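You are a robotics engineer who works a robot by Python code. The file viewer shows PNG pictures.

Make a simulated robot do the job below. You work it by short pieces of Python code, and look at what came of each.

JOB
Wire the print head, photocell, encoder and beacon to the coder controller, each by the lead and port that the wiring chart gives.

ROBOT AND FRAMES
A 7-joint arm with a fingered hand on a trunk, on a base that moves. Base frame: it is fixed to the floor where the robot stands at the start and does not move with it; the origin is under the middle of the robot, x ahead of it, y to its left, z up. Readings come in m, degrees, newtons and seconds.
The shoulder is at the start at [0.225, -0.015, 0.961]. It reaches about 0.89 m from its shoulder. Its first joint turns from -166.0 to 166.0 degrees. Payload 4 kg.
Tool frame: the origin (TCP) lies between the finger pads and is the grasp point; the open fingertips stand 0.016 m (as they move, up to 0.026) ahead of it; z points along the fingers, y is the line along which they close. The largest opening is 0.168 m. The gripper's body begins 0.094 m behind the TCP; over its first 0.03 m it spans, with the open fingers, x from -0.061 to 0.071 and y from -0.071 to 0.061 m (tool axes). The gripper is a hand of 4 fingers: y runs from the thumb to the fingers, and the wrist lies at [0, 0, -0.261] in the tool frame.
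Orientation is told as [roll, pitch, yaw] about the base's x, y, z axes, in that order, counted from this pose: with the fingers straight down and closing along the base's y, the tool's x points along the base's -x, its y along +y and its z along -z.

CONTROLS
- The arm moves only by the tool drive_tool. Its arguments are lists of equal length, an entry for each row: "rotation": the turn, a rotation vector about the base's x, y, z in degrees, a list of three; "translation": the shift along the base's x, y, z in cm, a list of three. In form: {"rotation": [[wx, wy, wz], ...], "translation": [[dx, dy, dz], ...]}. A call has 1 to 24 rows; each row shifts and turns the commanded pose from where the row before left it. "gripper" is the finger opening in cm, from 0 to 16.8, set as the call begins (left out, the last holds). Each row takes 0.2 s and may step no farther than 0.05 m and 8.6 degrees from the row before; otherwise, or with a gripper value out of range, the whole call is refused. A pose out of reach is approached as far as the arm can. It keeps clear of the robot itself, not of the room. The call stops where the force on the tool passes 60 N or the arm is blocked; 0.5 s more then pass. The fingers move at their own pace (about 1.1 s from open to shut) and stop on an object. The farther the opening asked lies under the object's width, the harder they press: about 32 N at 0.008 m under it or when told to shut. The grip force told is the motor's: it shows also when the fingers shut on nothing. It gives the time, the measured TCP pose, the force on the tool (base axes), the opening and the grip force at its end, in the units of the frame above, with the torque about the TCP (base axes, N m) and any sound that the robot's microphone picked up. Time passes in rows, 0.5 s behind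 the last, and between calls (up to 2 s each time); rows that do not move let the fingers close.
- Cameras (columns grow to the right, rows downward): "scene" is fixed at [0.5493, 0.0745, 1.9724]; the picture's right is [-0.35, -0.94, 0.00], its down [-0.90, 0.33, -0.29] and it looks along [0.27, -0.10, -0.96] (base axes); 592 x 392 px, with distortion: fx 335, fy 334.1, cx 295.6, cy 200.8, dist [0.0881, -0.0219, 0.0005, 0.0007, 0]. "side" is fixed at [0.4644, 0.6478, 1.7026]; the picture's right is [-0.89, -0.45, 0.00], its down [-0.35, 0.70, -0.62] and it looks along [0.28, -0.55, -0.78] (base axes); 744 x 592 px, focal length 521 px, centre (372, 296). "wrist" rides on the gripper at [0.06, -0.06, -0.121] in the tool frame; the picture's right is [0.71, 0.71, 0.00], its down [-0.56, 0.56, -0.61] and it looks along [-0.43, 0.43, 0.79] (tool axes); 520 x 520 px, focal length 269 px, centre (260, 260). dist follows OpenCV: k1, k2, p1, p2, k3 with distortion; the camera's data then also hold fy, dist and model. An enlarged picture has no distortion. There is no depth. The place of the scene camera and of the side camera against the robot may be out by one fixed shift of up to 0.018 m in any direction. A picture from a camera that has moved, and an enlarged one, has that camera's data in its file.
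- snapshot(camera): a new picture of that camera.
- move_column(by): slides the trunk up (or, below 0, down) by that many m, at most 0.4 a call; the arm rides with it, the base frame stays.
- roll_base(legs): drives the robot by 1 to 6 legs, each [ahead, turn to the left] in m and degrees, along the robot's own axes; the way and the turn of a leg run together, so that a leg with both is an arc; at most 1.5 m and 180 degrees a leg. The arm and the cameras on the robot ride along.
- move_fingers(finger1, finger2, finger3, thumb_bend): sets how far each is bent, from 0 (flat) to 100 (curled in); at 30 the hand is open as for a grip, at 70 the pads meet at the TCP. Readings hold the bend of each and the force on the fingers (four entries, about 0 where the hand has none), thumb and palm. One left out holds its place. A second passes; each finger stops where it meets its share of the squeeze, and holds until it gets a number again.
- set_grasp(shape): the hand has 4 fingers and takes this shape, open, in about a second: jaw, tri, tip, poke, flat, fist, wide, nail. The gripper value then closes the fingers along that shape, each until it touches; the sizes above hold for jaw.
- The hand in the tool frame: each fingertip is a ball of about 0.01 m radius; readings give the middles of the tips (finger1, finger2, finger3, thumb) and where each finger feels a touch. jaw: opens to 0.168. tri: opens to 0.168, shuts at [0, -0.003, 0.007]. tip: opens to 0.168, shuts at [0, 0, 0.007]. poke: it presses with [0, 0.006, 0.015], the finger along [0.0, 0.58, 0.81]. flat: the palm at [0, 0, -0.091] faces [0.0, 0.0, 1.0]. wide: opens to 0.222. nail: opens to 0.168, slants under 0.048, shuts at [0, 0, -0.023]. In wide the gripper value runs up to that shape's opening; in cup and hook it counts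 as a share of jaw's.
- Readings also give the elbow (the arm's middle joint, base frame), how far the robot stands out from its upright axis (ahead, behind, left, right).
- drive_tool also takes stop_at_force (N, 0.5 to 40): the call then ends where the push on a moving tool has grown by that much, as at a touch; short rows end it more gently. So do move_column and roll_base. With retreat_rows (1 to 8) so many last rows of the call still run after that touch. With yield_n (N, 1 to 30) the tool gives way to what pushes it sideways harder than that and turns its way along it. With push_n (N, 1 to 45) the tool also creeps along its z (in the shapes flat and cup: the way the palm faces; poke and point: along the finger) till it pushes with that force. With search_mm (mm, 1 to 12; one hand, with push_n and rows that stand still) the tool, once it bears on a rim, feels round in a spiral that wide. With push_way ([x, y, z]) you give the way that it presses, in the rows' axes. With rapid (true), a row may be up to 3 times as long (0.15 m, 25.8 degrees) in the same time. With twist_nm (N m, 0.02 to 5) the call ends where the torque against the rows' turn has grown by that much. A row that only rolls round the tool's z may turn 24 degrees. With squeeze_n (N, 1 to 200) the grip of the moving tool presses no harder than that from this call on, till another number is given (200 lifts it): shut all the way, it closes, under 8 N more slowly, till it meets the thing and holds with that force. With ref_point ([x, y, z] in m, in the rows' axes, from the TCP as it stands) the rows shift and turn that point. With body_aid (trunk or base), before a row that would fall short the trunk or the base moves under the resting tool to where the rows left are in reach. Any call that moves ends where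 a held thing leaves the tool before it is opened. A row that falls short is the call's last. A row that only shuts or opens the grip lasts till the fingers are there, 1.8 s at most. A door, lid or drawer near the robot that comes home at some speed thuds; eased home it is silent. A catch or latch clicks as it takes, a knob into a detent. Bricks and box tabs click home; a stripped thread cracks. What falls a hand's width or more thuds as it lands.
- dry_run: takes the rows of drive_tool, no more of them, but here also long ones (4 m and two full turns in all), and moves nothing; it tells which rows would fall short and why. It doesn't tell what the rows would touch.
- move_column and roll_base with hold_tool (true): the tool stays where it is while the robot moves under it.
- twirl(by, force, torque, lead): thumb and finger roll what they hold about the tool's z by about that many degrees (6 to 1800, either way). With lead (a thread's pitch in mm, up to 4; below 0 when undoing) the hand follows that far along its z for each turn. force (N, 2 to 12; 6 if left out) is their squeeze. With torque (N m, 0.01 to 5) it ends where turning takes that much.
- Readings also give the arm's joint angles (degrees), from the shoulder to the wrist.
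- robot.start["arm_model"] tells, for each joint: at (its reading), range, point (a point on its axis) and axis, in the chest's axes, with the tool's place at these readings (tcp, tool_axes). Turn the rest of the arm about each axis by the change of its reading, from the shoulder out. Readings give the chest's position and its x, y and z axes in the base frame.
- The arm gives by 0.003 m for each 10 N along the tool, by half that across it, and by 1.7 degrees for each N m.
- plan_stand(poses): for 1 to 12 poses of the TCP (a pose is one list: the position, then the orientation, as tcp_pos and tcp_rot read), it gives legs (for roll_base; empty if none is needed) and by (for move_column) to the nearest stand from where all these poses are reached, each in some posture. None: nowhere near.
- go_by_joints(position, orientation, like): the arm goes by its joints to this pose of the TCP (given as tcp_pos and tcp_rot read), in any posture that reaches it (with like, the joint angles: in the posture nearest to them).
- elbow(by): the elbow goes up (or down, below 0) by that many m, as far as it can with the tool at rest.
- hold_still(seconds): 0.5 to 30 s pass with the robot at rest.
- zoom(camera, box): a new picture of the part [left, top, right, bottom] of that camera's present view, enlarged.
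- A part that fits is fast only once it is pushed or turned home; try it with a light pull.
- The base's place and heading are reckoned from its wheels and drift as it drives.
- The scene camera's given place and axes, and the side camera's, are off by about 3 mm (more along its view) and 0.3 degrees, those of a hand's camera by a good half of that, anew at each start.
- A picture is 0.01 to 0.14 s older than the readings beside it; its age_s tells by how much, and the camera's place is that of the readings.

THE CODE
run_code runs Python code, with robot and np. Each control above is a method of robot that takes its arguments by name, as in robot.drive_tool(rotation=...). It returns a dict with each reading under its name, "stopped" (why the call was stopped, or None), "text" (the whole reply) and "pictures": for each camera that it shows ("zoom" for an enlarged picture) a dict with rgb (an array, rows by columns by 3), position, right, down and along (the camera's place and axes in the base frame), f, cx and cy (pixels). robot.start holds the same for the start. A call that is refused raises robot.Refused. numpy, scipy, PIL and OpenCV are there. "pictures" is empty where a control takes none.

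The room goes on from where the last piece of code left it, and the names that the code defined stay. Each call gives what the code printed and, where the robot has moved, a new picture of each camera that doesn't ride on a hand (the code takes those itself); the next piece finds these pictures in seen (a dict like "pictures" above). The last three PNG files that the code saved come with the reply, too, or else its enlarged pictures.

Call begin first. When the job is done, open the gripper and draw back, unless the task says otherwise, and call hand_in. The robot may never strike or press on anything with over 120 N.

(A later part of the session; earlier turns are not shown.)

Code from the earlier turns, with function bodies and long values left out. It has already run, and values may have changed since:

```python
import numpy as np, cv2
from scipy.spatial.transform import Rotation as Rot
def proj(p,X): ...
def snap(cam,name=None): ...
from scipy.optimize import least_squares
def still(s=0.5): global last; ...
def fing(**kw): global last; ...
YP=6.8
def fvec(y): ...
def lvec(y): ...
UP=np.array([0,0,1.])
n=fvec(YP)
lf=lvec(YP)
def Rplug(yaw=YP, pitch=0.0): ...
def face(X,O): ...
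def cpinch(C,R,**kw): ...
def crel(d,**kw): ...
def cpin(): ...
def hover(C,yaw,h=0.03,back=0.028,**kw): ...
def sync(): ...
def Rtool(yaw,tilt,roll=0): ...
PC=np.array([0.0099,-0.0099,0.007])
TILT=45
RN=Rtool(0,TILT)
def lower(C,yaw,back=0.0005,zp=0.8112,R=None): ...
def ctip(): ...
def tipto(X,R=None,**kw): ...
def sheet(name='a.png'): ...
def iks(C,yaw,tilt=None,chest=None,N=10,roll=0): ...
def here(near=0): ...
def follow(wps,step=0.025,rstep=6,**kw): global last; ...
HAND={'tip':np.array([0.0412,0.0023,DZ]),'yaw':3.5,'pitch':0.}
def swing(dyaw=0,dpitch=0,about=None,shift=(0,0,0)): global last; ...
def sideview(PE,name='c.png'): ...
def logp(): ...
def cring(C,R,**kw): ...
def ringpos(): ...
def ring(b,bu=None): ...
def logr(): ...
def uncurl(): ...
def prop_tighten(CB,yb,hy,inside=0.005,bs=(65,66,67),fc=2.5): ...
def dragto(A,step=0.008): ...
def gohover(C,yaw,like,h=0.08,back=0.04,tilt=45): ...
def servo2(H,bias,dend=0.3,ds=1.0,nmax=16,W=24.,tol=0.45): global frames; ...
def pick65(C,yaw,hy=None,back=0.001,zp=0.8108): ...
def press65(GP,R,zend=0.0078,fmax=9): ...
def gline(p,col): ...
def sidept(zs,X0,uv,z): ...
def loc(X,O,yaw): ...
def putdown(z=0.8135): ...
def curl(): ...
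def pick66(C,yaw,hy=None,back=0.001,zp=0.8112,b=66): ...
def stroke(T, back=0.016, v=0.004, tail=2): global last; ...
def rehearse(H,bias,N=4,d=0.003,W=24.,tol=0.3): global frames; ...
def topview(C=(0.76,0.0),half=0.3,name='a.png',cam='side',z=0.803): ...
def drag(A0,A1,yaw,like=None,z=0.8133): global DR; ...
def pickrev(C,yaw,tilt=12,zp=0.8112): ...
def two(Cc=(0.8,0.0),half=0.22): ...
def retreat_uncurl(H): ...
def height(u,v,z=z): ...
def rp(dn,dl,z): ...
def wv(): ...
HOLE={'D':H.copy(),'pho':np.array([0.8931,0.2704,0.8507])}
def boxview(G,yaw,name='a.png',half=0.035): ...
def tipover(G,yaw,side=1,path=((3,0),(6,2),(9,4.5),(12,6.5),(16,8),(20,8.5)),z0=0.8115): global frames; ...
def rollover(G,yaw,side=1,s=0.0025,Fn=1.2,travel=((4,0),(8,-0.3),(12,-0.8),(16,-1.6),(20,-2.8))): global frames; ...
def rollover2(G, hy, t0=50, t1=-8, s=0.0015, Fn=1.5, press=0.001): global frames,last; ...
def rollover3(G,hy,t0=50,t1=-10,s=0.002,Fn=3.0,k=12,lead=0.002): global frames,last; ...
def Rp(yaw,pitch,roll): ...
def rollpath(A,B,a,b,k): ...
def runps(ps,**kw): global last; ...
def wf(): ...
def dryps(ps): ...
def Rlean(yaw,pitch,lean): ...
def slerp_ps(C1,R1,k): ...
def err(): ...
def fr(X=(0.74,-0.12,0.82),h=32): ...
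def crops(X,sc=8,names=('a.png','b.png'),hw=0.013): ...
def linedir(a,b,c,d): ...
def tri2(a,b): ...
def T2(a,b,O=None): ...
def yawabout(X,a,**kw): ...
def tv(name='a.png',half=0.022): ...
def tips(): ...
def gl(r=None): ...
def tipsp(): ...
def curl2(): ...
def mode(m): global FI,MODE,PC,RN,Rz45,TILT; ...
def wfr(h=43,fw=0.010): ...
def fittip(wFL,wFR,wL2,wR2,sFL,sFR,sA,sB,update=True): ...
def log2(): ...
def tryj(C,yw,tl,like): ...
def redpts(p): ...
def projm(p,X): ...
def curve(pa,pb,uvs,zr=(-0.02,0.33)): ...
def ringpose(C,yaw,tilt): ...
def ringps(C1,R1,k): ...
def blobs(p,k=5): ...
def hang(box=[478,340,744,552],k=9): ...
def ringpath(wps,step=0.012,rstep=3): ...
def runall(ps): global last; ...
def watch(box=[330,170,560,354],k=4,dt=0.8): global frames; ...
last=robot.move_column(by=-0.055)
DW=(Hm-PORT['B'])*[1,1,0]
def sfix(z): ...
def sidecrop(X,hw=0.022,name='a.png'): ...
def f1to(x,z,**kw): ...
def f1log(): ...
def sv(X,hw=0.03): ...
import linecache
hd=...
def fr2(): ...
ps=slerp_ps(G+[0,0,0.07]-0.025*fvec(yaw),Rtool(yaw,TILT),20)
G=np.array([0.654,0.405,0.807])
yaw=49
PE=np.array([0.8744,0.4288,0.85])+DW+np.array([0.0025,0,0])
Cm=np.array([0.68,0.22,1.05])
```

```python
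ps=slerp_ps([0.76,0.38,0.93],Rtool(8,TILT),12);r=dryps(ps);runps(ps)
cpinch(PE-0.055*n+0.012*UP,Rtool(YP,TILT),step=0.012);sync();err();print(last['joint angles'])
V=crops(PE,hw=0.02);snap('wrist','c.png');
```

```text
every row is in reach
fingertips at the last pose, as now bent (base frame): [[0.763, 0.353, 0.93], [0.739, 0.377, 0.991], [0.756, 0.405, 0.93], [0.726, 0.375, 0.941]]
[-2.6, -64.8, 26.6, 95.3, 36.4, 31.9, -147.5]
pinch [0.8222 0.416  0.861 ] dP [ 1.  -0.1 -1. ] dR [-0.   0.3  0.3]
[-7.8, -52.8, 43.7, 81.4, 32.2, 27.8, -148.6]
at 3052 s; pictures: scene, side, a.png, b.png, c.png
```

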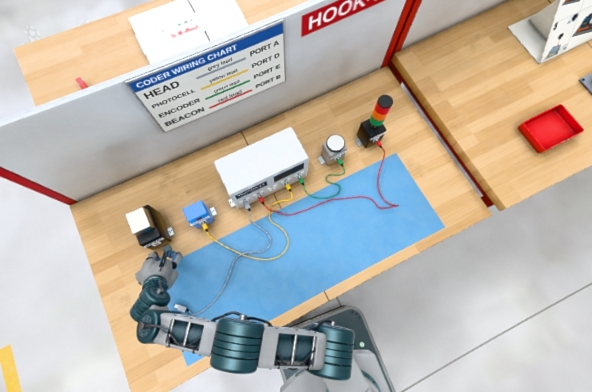

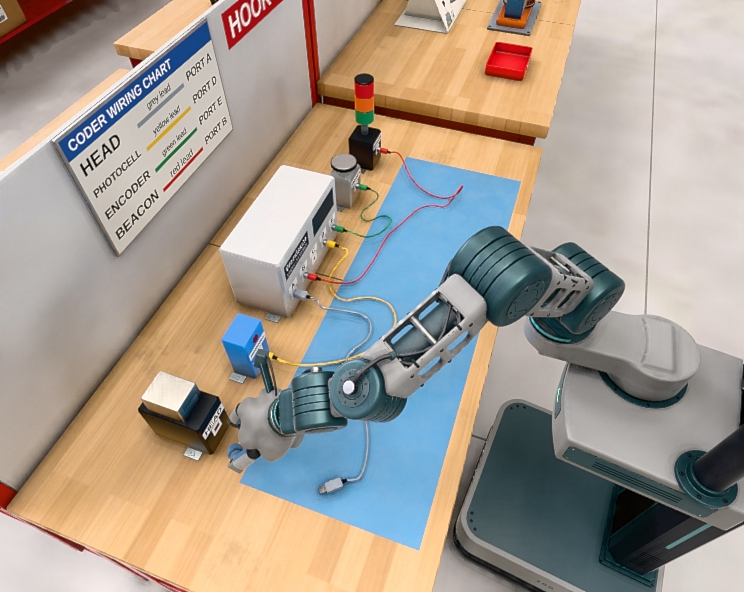

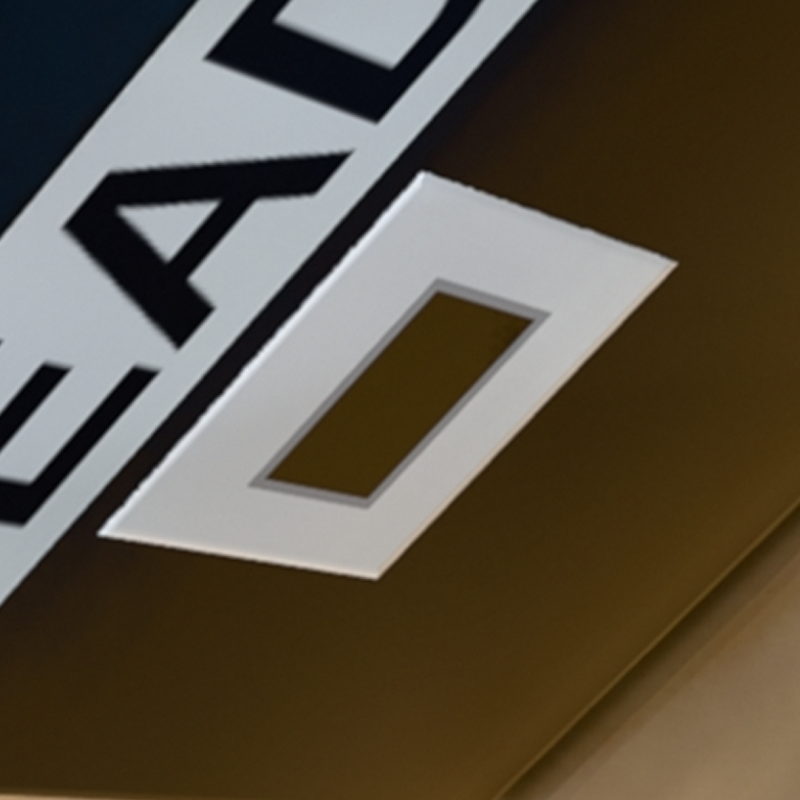

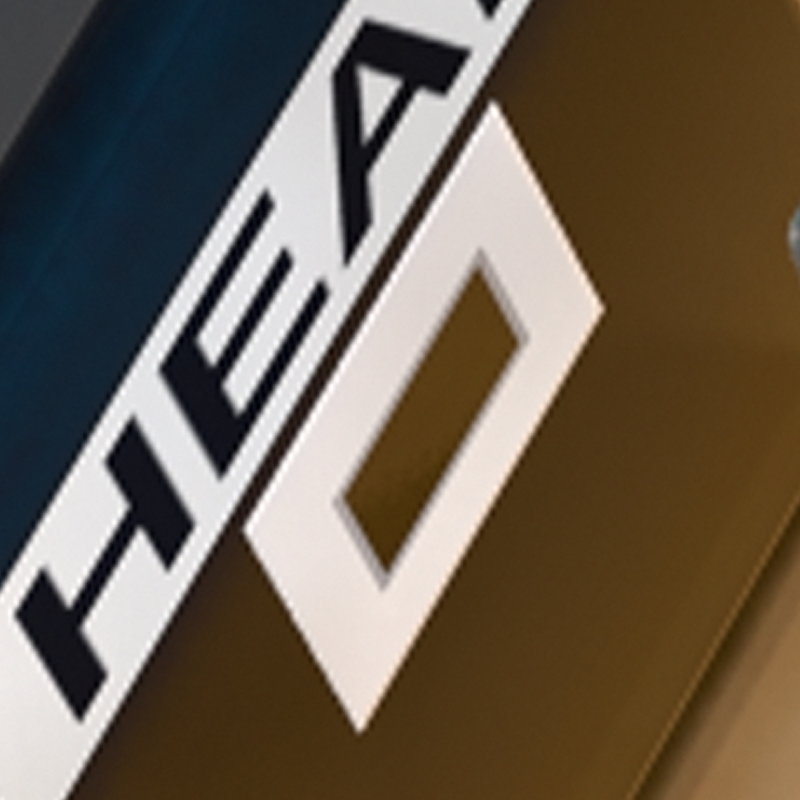

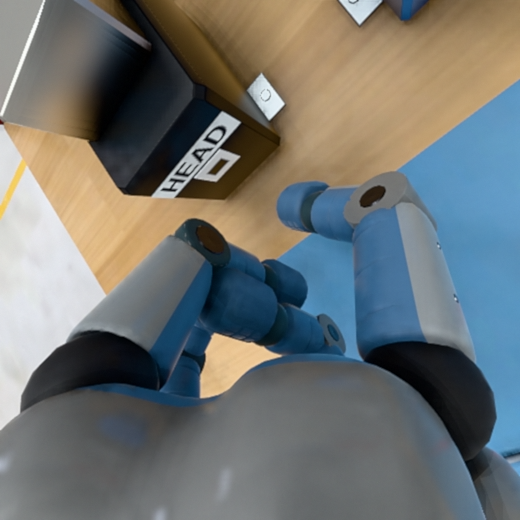

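```python
S=[T2(*q) for q in (((263,480),(343,499)),((441,291),(481,262)),((535,319),(521,341)),((366,499),(385,580)))]
Pc=[T2(*q) for q in (((97,533),(243,527)),((423,171),(494,100)),((679,263),(606,310)),((378,579),(360,735)))]
print(np.mean(S,0),np.mean(Pc,0))
def pnp(p,px,loc,X0,R=None,free_R=False):
    # position (and small turn) of an object with local points loc (mm; n,lf,up) from one picture
    R=np.c_[n,lf,UP] if R is None else R;loc=np.array(loc,float)*0.001;px=np.array(px,float)
    def res(x):
        Rr=Rot.from_rotvec(x[3:]).as_matrix()@R if free_R else R
        return np.concatenate([np.array(proj(p,X0+x[:3]*0.001+Rr@l))-q for l,q in zip(loc,px)])
    s=least_squares(res,np.zeros(6 if free_R else 3));print('rms %.1f'%np.sqrt(np.mean(s.fun**2)),np.round(np.degrees(s.x[3:]),1))
    return X0+s.x[:3]*0.001
PL=[(0,12,12),(0,-12,12),(0,-12,-12),(0,12,-12)]
print(face(pnp(V[0],[(97,533),(423,171),(679,263),(378,579)],PL,PE),PE))
print(face(pnp(V[0],[(97,533),(423,171),(679,263),(378,579)],PL,PE,free_R=True),PE))
```

```text
[-0.   6.5  4.8] miss [-1.7  0.2 -0.9]
[-0.3 -6.8  4.7] miss [-1.4  0.2 -0.7]
[-0.1 -6.7 -4.4] miss [-1.6  0.2 -0.8]
[ 0.2  6.6 -4.7] miss [-1.9  0.2 -0.9]
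[ 0.2 11.8 12.5] miss [-1.6  0.3 -0.8]
[  0.  -12.2  12.2] miss [-1.4  0.3 -0.7]
[  0.3 -12.1 -12.3] miss [-1.7  0.2 -0.8]
[  0.5  12.  -12.2] miss [-1.9  0.2 -0.9]
[0.8758 0.4225 0.8501] [0.8761 0.4225 0.8501]
rms 2.4 []
[-0.1 -0.4  0.7]
rms 0.4 [ 0.  -0.  -0.8]
[-0.3 -0.5  1.1]
at 3052 s; pictures: none, as the robot has not moved
```

```python
PE=np.array([0.8759,0.4225,0.8501]);HOLE['head']=PE.copy()
cpinch([0.76,0.40,0.89],Rtool(15,TILT),step=0.015,rstep=4)
ps=slerp_ps(G+[0,0,0.045]-0.03*fvec(yaw),Rtool(yaw,TILT),12);r=dryps(ps)
if 'would fall short' not in r:
    runps(ps);sync();err();print(last['joint angles'])
    z=boxview(G+[0,0,0.0067],yaw);topview((0.66,0.39),0.08,'b.png',z=0.807)
```

```text
every row is in reach
fingertips at the last pose, as now bent (base frame): [[0.655, 0.365, 0.852], [0.621, 0.367, 0.913], [0.615, 0.4, 0.852], [0.612, 0.357, 0.863]]
[10.8, -81.1, 20.1, 124.1, 12.6, 1.5, -162.6]
pinch [0.634  0.3817 0.8533] dP [-0.3 -0.7  1.2] dR [ 0.2 -0.1 -0.4]
[10.8, -81.3, 19.6, 124.3, 12.7, 1.8, -162.4]
at 3056 s; pictures: scene, side, a.png, b.png
```

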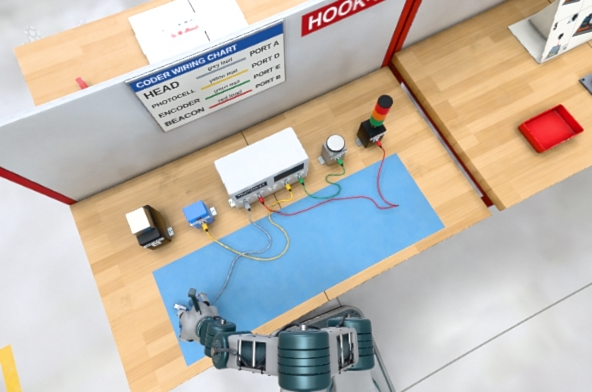

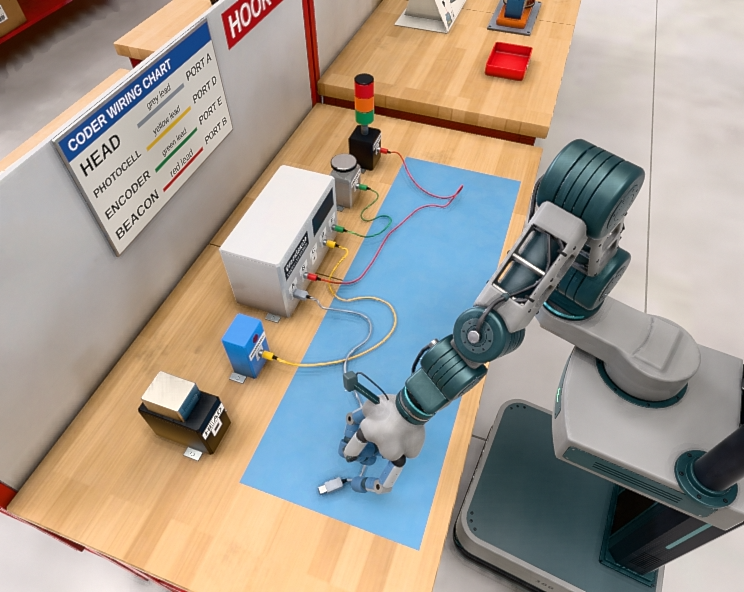

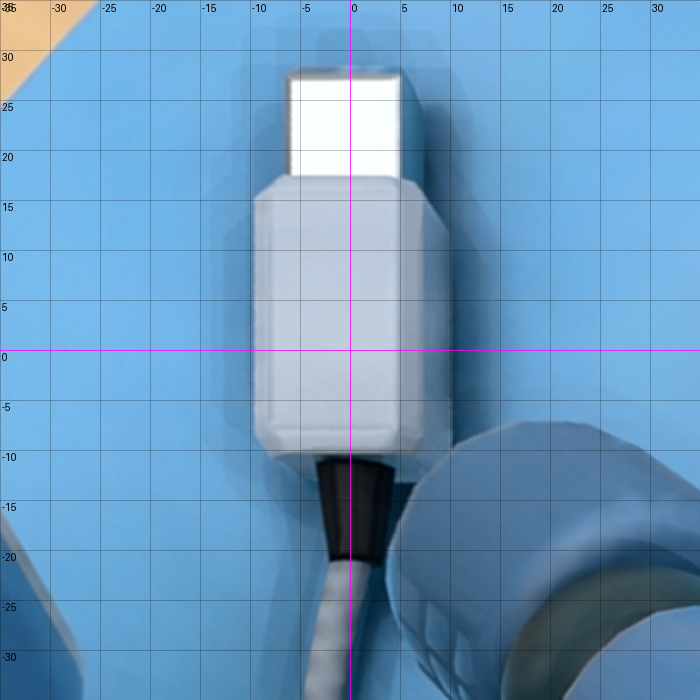

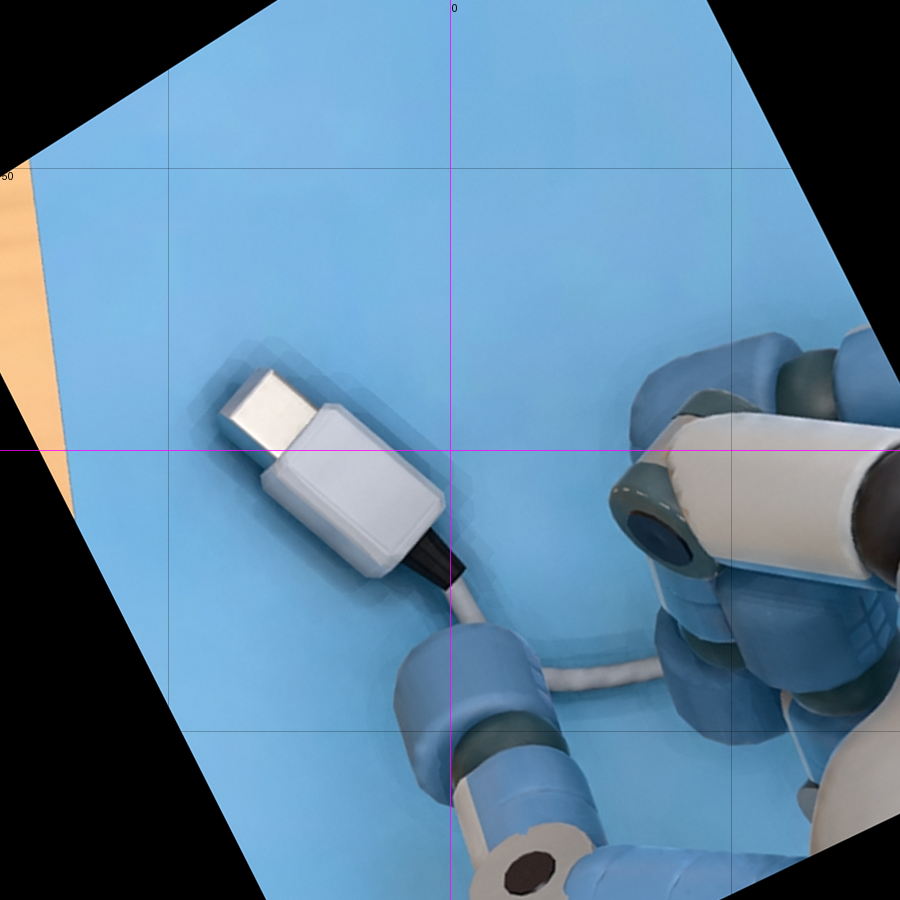

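```python
G=G+0.0014*lvec(yaw)+0.0036*fvec(yaw)
fing(finger1=63,finger3=63)
lower(G,yaw,back=0.004,zp=0.8122);err();print(last['joint angles'])
frames=[];wfr()
fing(finger1=65,finger3=65);gl();wfr()
sheet()
```

```text
offset [-0.3  0.6 -0.1] [0.8 0.6 1.2]
bend [63.0, 63.0] a [23.9 -0.1  6.8] b [-25.1  -0.1   6.7] F [0.0, 0.0, 0.2, 0.0, 0.1, 0.1] zw 0.8119 0.8119 | t2 [  1.9  -0.6 -12.2] W [-0.1 -0.8  0.5]
pinch [0.6533 0.4056 0.8116] dP [ 0.6 -0.  -0.7] dR [ 0.1 -0.1  0.1]
[8.4, -76.5, 29.7, 118.6, 11.1, -2.8, -163.8]
bend [65.0, 64.0] a [20.8  0.7  6.7] b [-22.    0.1   7.4] F [0.3, 0.1, 0.1, 0.1, 0.0, 0.1] zw 0.8115 0.8113 | t0 [  2.2  -0.9 -12.4] W [0.3 0.4 0.3]
at 3064 s; pictures: scene, side, a.png
```

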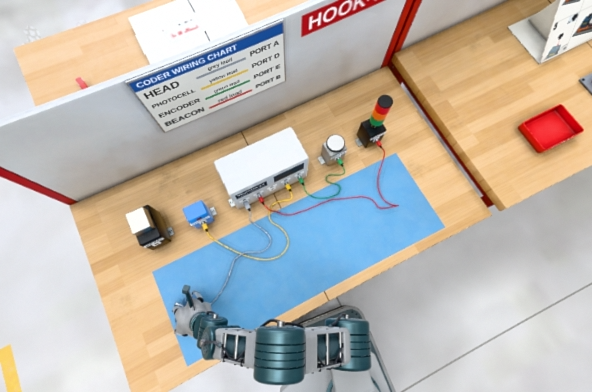

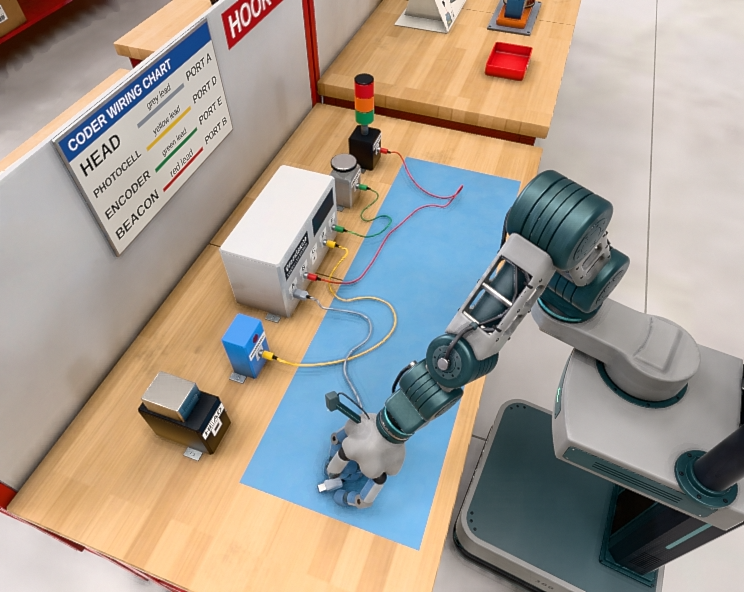

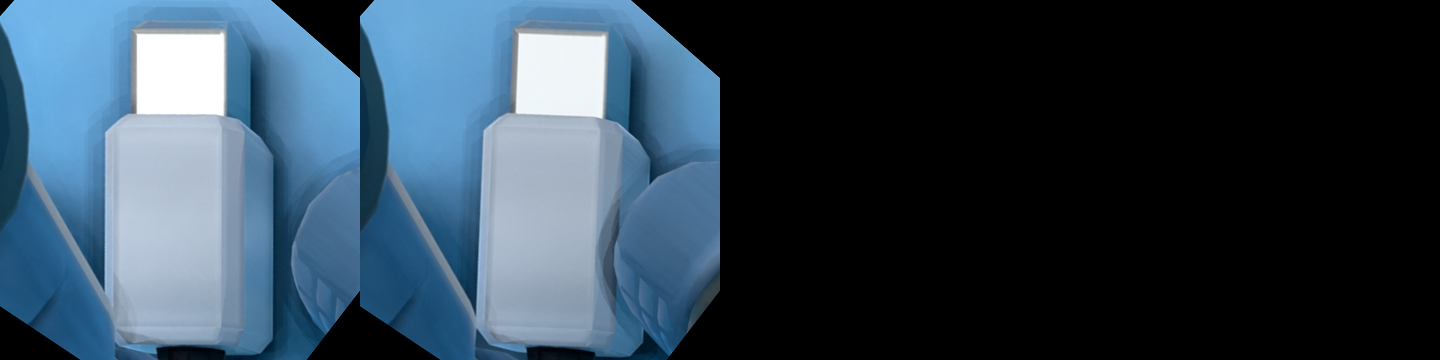

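```python
frames=[]
fing(finger1=69,finger3=69);gl();wfr()
crel([0,0,0.007],step=0.002);gl();fing(finger1=70,finger3=70);gl();wfr();still(1.0);gl();sheet()
V=crops(cpin()+0.024*fvec(yaw)-0.004*UP,names=('b.png','c.png'),hw=0.016)
```

```text
bend [66.0, 66.0] a [14.9  0.   9.3] b [-15.    0.4   9.1] F [10.2, 0.0, 10.3, 0.0, 0.0, 0.1] zw 0.8126 0.8126 | t0 [ 1.4  5.9 -1.3] | t2 [ 1.  -4.8 -2.1] W [-0.5  0.4  3.6]
bend [66.0, 66.0] a [15.3  0.5  8.4] b [-15.1  -0.1   9.5] F [8.5, 0.0, 8.4, 0.0, 0.0, 0.1] zw 0.8173 0.8168 | t0 [1.1 7.1 0. ] | t2 [-0.7 -6.9  0.6] W [ 0.5 -0.1 -0.3]
bend [66.0, 66.0] a [14.2  0.   9.2] b [-15.1  -0.1   9.5] F [10.3, 0.0, 10.2, 0.1, 0.0, 0.1] zw 0.8169 0.8167 | t0 [0.1 5.7 0.2] | t2 [ 0.1 -7.2  0.2] W [-0.1  0.  -0.4]
bend [66.0, 66.0] a [14.2  0.   9.2] b [-15.1  -0.1   9.5] F [10.3, 0.1, 10.3, 0.0, 0.0, 0.1] zw 0.8169 0.8167 | t0 [0.4 5.4 0.5] | t2 [ 0.3 -6.8  0.8] W [ 0.8 -0.8  0.4]
at 3068 s; pictures: scene, side, a.png, b.png, c.png
```

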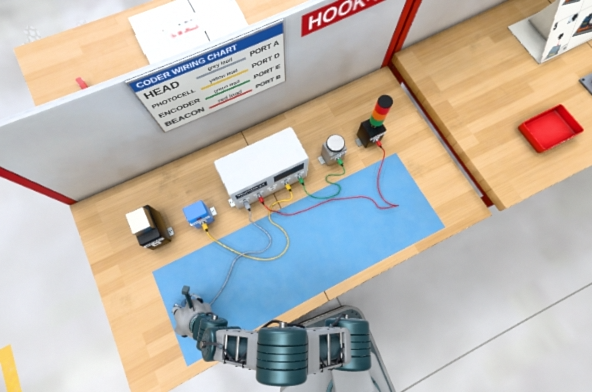

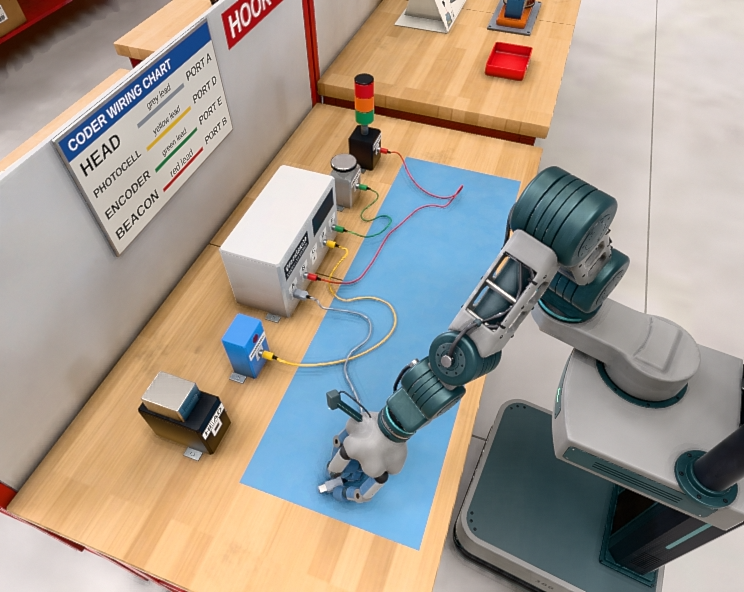

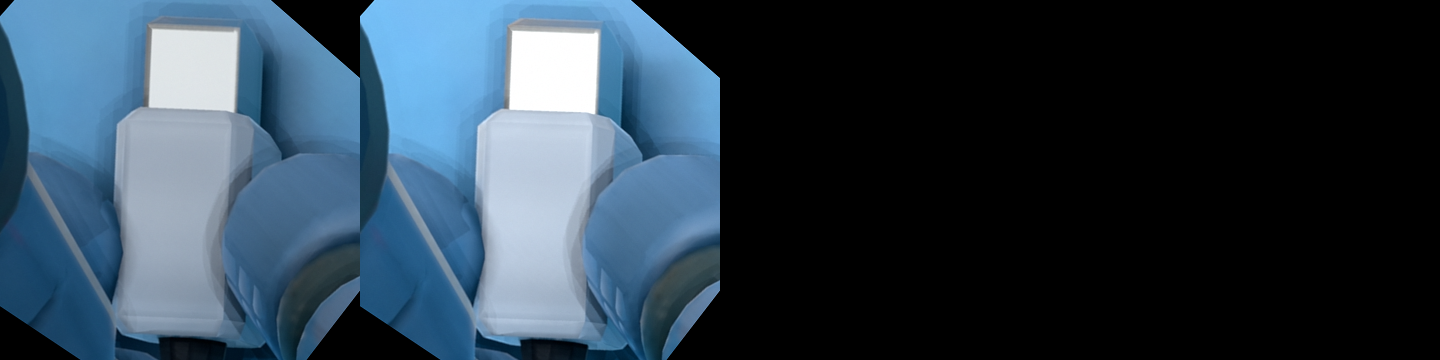

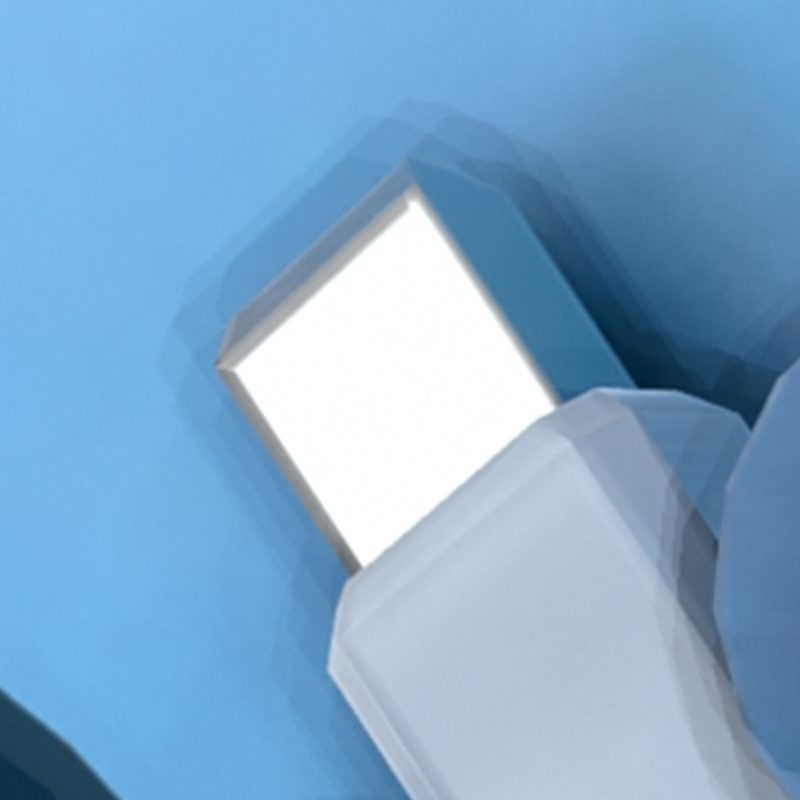

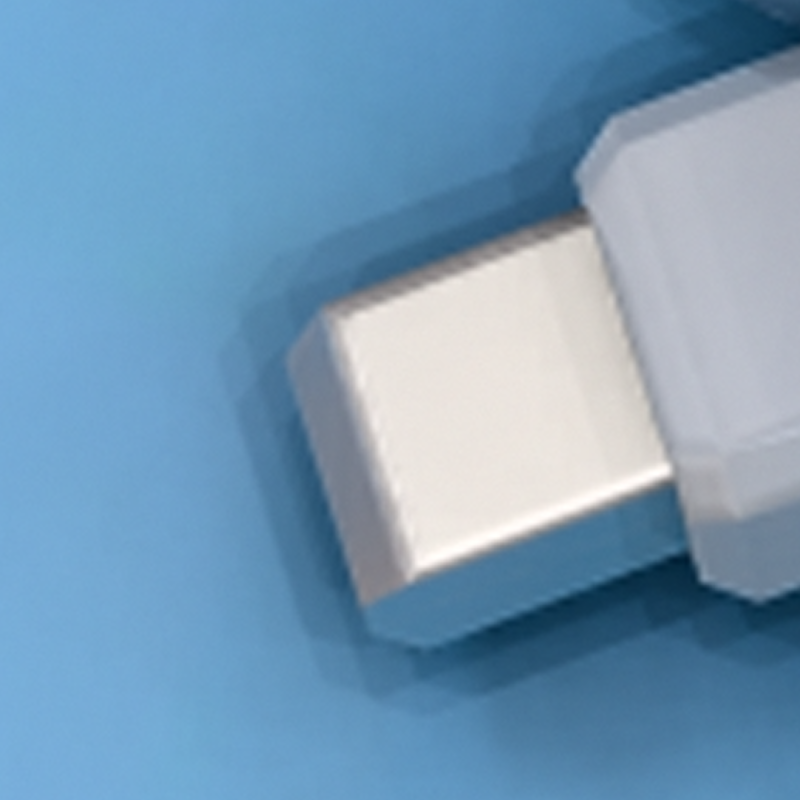

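```python
HAND.update(tip=RN@PC+np.array([0.031,0,-0.005]),yaw=0.,pitch=0.,roll=0.)
Xt=fittip((217,366),(413,187),(357,573),(560,405),(411,583),(326,305),(411,583),(672,479))
H0=dict(HAND)
crel([0,0,0.008],step=0.004)
ps=slerp_ps([0.74,0.425,0.835],Rtool(22,TILT),16);r=dryps(ps);runps(ps);gl()
V=crops(ctip()-0.005*fvec(22),hw=0.016);topview((0.76,0.3),0.2,'c.png');
```

```text
FL [-4.3  3.   2.4] miss [-4.3 -1.  -0.6] FR [ 3.  -6.   2.9] miss [-4.2 -0.8 -0.6] width 11.55
yaw 48.1 pitch up -1.5 roll(left up) 3.3 / -2.2
{'tip': array([ 0.0351, -0.0007, -0.0118]), 'yaw': np.float64(-0.9208894490629927), 'pitch': np.float64(-1.4779351209185438), 'roll': np.float64(0.5308512594152531)} rel pinch [31.  -0.7 -6.2]
every row is in reach
fingertips at the last pose, as now bent (base frame): [[0.747, 0.411, 0.834], [0.721, 0.417, 0.897], [0.736, 0.439, 0.834], [0.709, 0.412, 0.846]]
[-3.1, -64.4, 36.1, 101.1, 25.6, 14.2, -147.1]
bend [66.0, 66.0] a [14.2  0.   9.2] b [-15.1  -0.1   9.5] F [10.3, 0.1, 10.2, 0.0, 0.1, 0.0] zw 0.8342 0.8342 | t0 [-0.3  5.6  0.5] | t2 [-0.7 -6.8  0.7] W [-0.  -0.5 -0.6]
at 3073 s; pictures: scene, side, a.png, b.png, c.png
```

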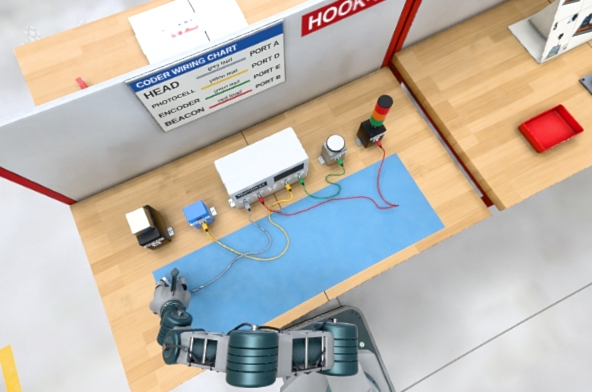

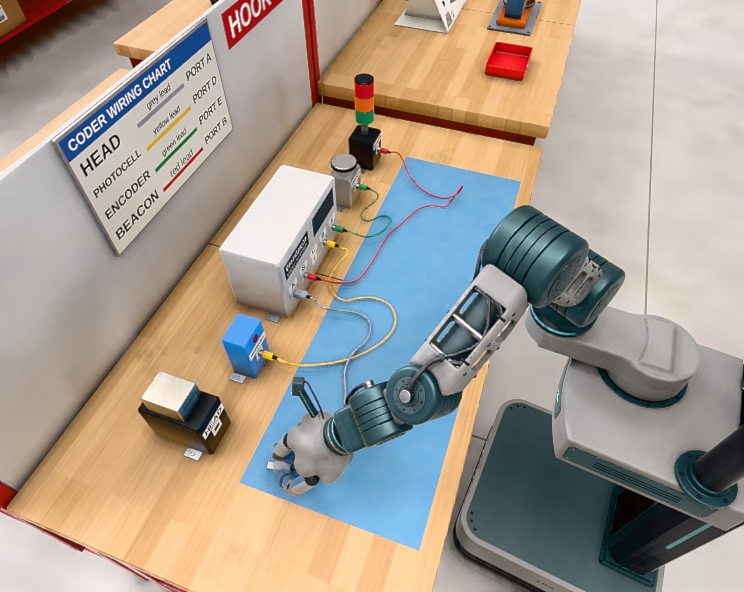

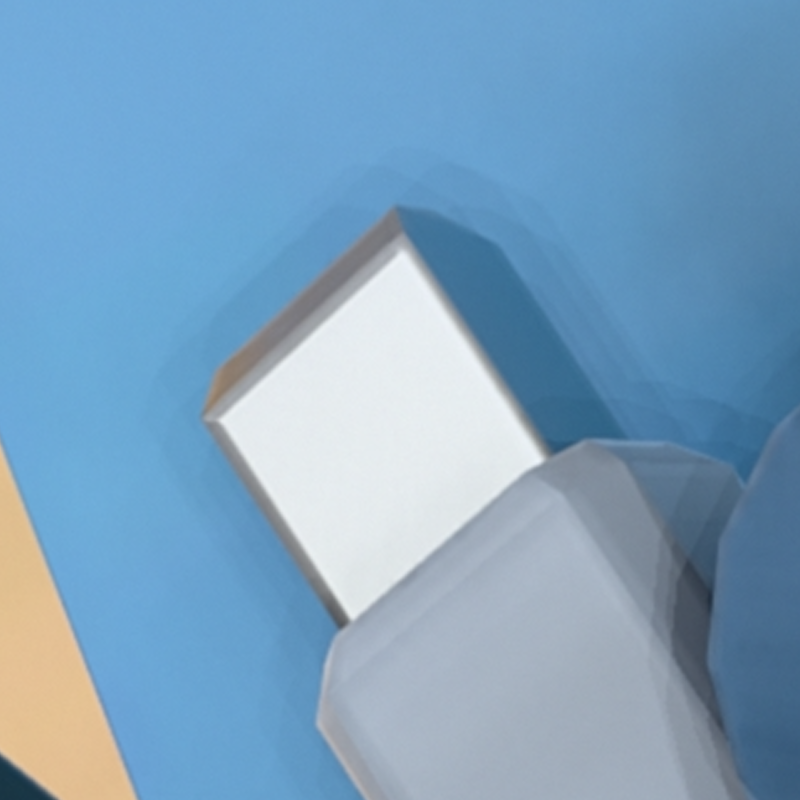

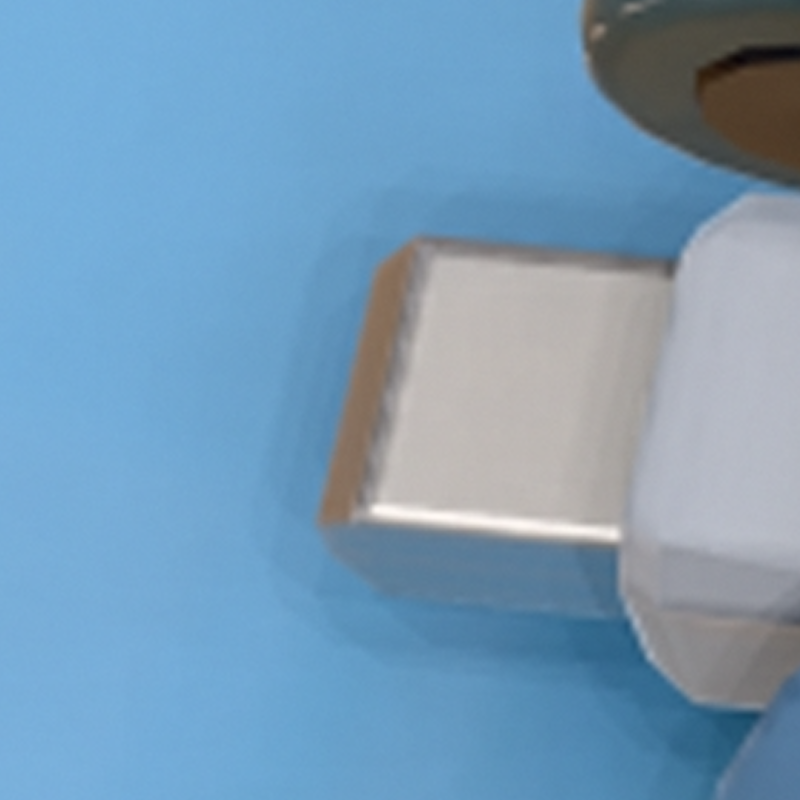

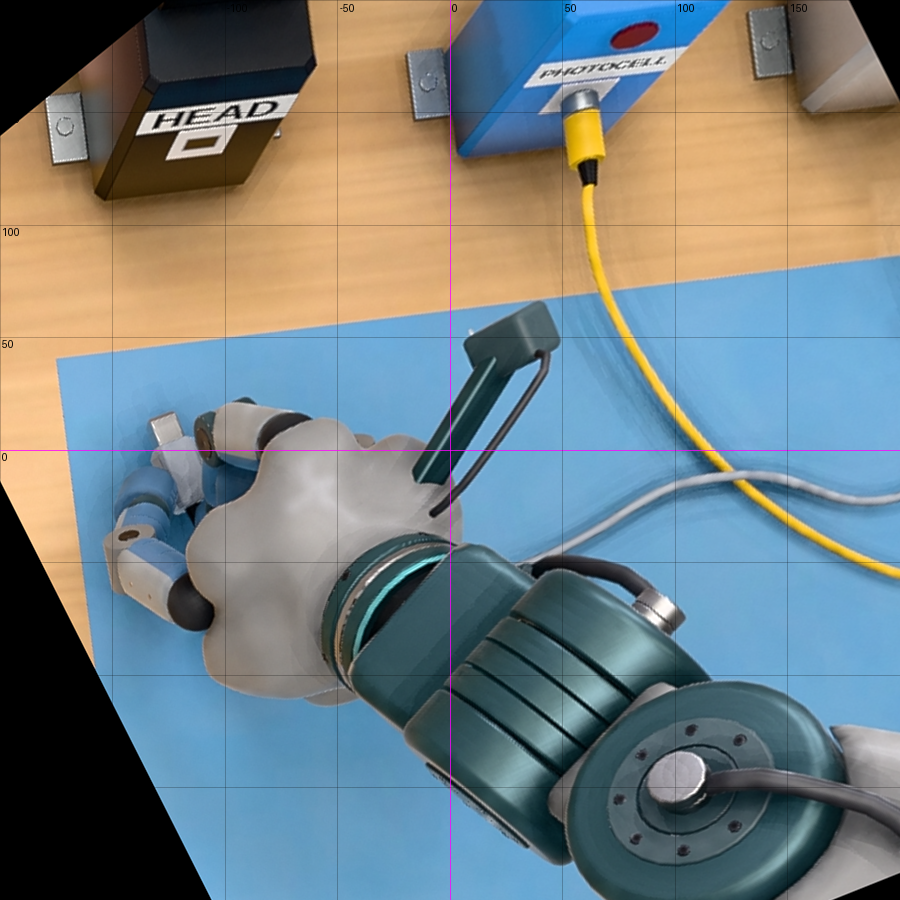

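```python
Xt=fittip((203,416),(403,233),(343,623),(550,455),(360,521),(420,238),(360,521),(619,543))
HAND.update(roll=0.,pitch=0.)
cpinch([0.79,0.42,0.852],Rtool(10,TILT),step=0.006,rstep=2);gl()
tipto(PE-0.018*n,R=Rplug(6.3),step=0.005,rstep=2);sync();gl();err();print(last['joint angles'])
V=crops(PE-0.012*n,hw=0.022)
```

```text
FL [-2.9  4.8  4.7] miss [-3.8 -0.2 -1.1] FR [-0.3 -6.3  4.7] miss [-3.4 -0.1 -1. ] width 11.39
yaw 21.2 pitch up -2.3 roll(left up) 3.3 / -0.1
{'tip': array([ 0.0348, -0.001 , -0.011 ]), 'yaw': np.float64(-0.8437640803049087), 'pitch': np.float64(-2.254420922723895), 'roll': np.float64(1.557726060247107)} rel pinch [30.7 -1.  -5.4]
bend [66.0, 66.0] a [14.2  0.   9.2] b [-15.1  -0.1   9.5] F [10.3, 0.0, 10.3, 0.0, 0.0, 0.0] zw 0.8503 0.8502 | t0 [-0.   5.1  0.9] | t2 [-0.6 -6.5 -0.2] W [ 0.   0.8 -0.9]
bend [66.0, 66.0] a [14.2  0.   9.2] b [-15.1  -0.1   9.5] F [10.5, 0.1, 10.1, 0.0, 0.0, 0.0] zw 0.8532 0.8530 | t0 [ 0.5  5.3 -0.5] | t2 [-0.1 -7.2  0.4] W [0.  0.3 0.6]
pinch [0.828  0.4168 0.8549] dP [ 0.6 -0.7 -0.5] dR [ 0.  -0.1  0.1]
[-10.2, -49.3, 43.9, 82.5, 31.2, 25.9, -148.5]
at 3078 s; pictures: scene, side, a.png, b.png
```

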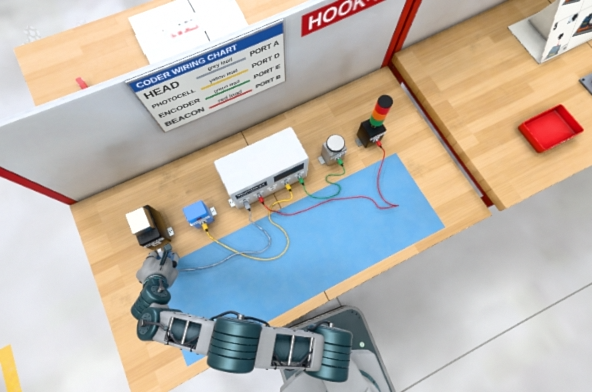

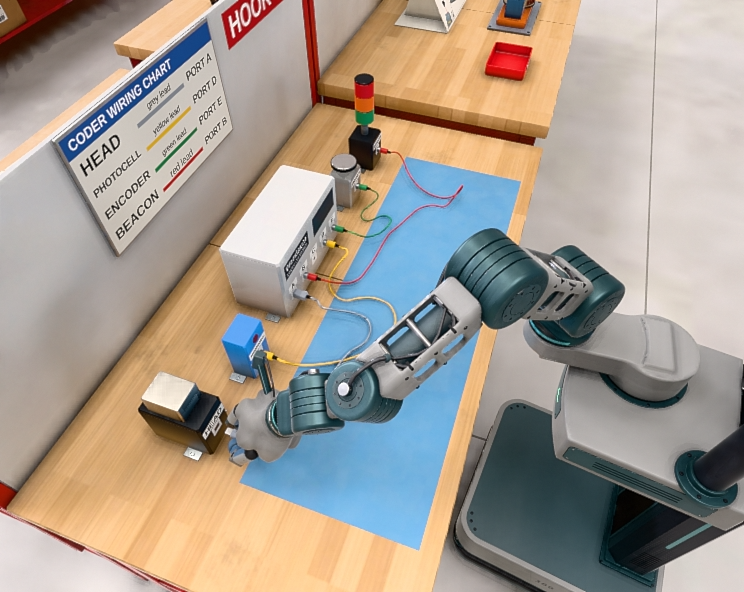

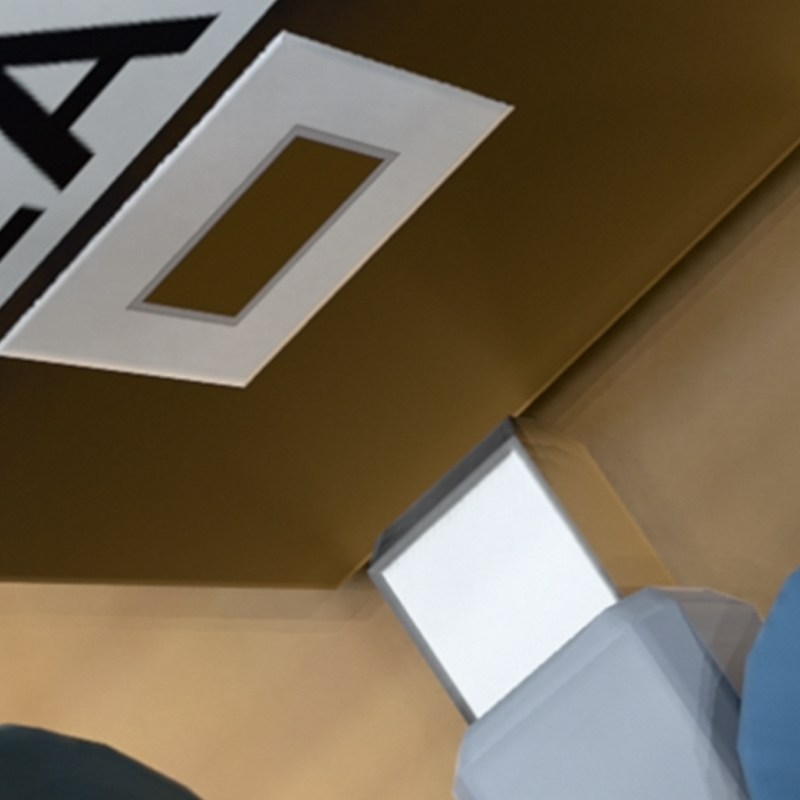

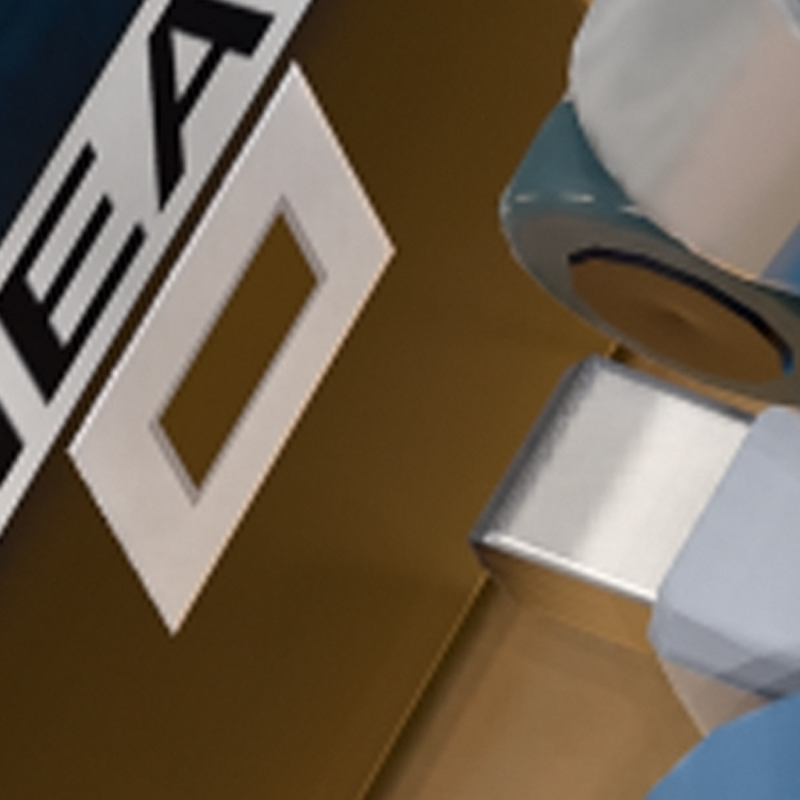

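```python
S=[T2(*q) for q in (((142,302),(160,424)),((298,137),(281,210)),((385,159),(318,279)),((235,316),(197,491)))]
Sc=np.mean(S,0)
Xt=fittip((368,571),(515,434),(473,722),(621,600),(481,544),(598,354),(481,544),(655,604),update=False)
d=face(Xt,Sc);print('socket',face(Sc,PE),'tip - socket',d,'ctip - socket',face(ctip(),Sc))
e=(S[0]+S[3]-S[1]-S[2]);print('socket yaw',np.degrees(np.arctan2(-e[0],e[1])),'roll',np.degrees(e[2]/np.linalg.norm(e)))
```

```text
[0.1 6.8 5.6] miss [-2.4  0.3 -1.2]
[-0.2 -6.3  5.8] miss [-2.   0.3 -1. ]
[-0.  -6.3 -3.2] miss [-2.2  0.2 -1. ]
[ 0.2  6.8 -3.5] miss [-2.4  0.2 -1.1]
FL [-0.8  6.4  2.5] miss [-2.3 -0.1 -1. ] FR [-1.2 -5.4  2.8] miss [-2.5 -0.1 -1. ] width 11.79
yaw 6.8 pitch up -3.7 roll(left up) 3.0 / -1.4
socket [0.  0.3 1.2] tip - socket [-17.6   0.3  -2.4] ctip - socket [-18.   -0.3  -1.2]
socket yaw 5.465447765993422 roll -1.017282214296406
at 3078 s; pictures: none, as the robot has not moved
```

```python
Xt=fittip((368,571),(515,434),(473,722),(621,600),(481,544),(598,354),(481,544),(655,604))
HAND.update(pitch=-3.0,roll=1.8)
H=Sc.copy()
tipto(H-0.016*n,R=Rplug(6.0),step=0.003,rstep=1.5);sync();tipto(H-0.006*n,R=Rplug(6.0),step=0.003);gl();err();print(last['joint angles'])
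V=crops(PE-0.005*n,hw=0.018)
```

```text
FL [-0.8  6.4  2.5] miss [-2.3 -0.1 -1. ] FR [-1.2 -5.4  2.8] miss [-2.5 -0.1 -1. ] width 11.79
yaw 6.8 pitch up -3.7 roll(left up) 3.0 / -1.4
{'tip': array([ 0.0353, -0.0004, -0.0122]), 'yaw': np.float64(-0.36432084245500906), 'pitch': np.float64(-3.6536295462360693), 'roll': np.float64(0.8038317273265391)} rel pinch [31.1 -0.4 -6.6]
bend [66.0, 66.0] a [14.2  0.   9.2] b [-15.1  -0.1   9.5] F [10.4, 0.0, 10.3, 0.0, 0.0, 0.1] zw 0.8533 0.8520 | t0 [0.2 5.6 0.6] | t2 [-0.  -7.4  1.2] W [ 0.1  0.2 -0.3]
pinch [0.8379 0.4208 0.8545] dP [-0.7  1.7 -1.7] dR [-0.3  0.1 -0.1]
[-12.5, -47.9, 46.3, 80.4, 35.4, 24.7, -150.0]
at 3080 s; pictures: scene, side, a.png, b.png
```

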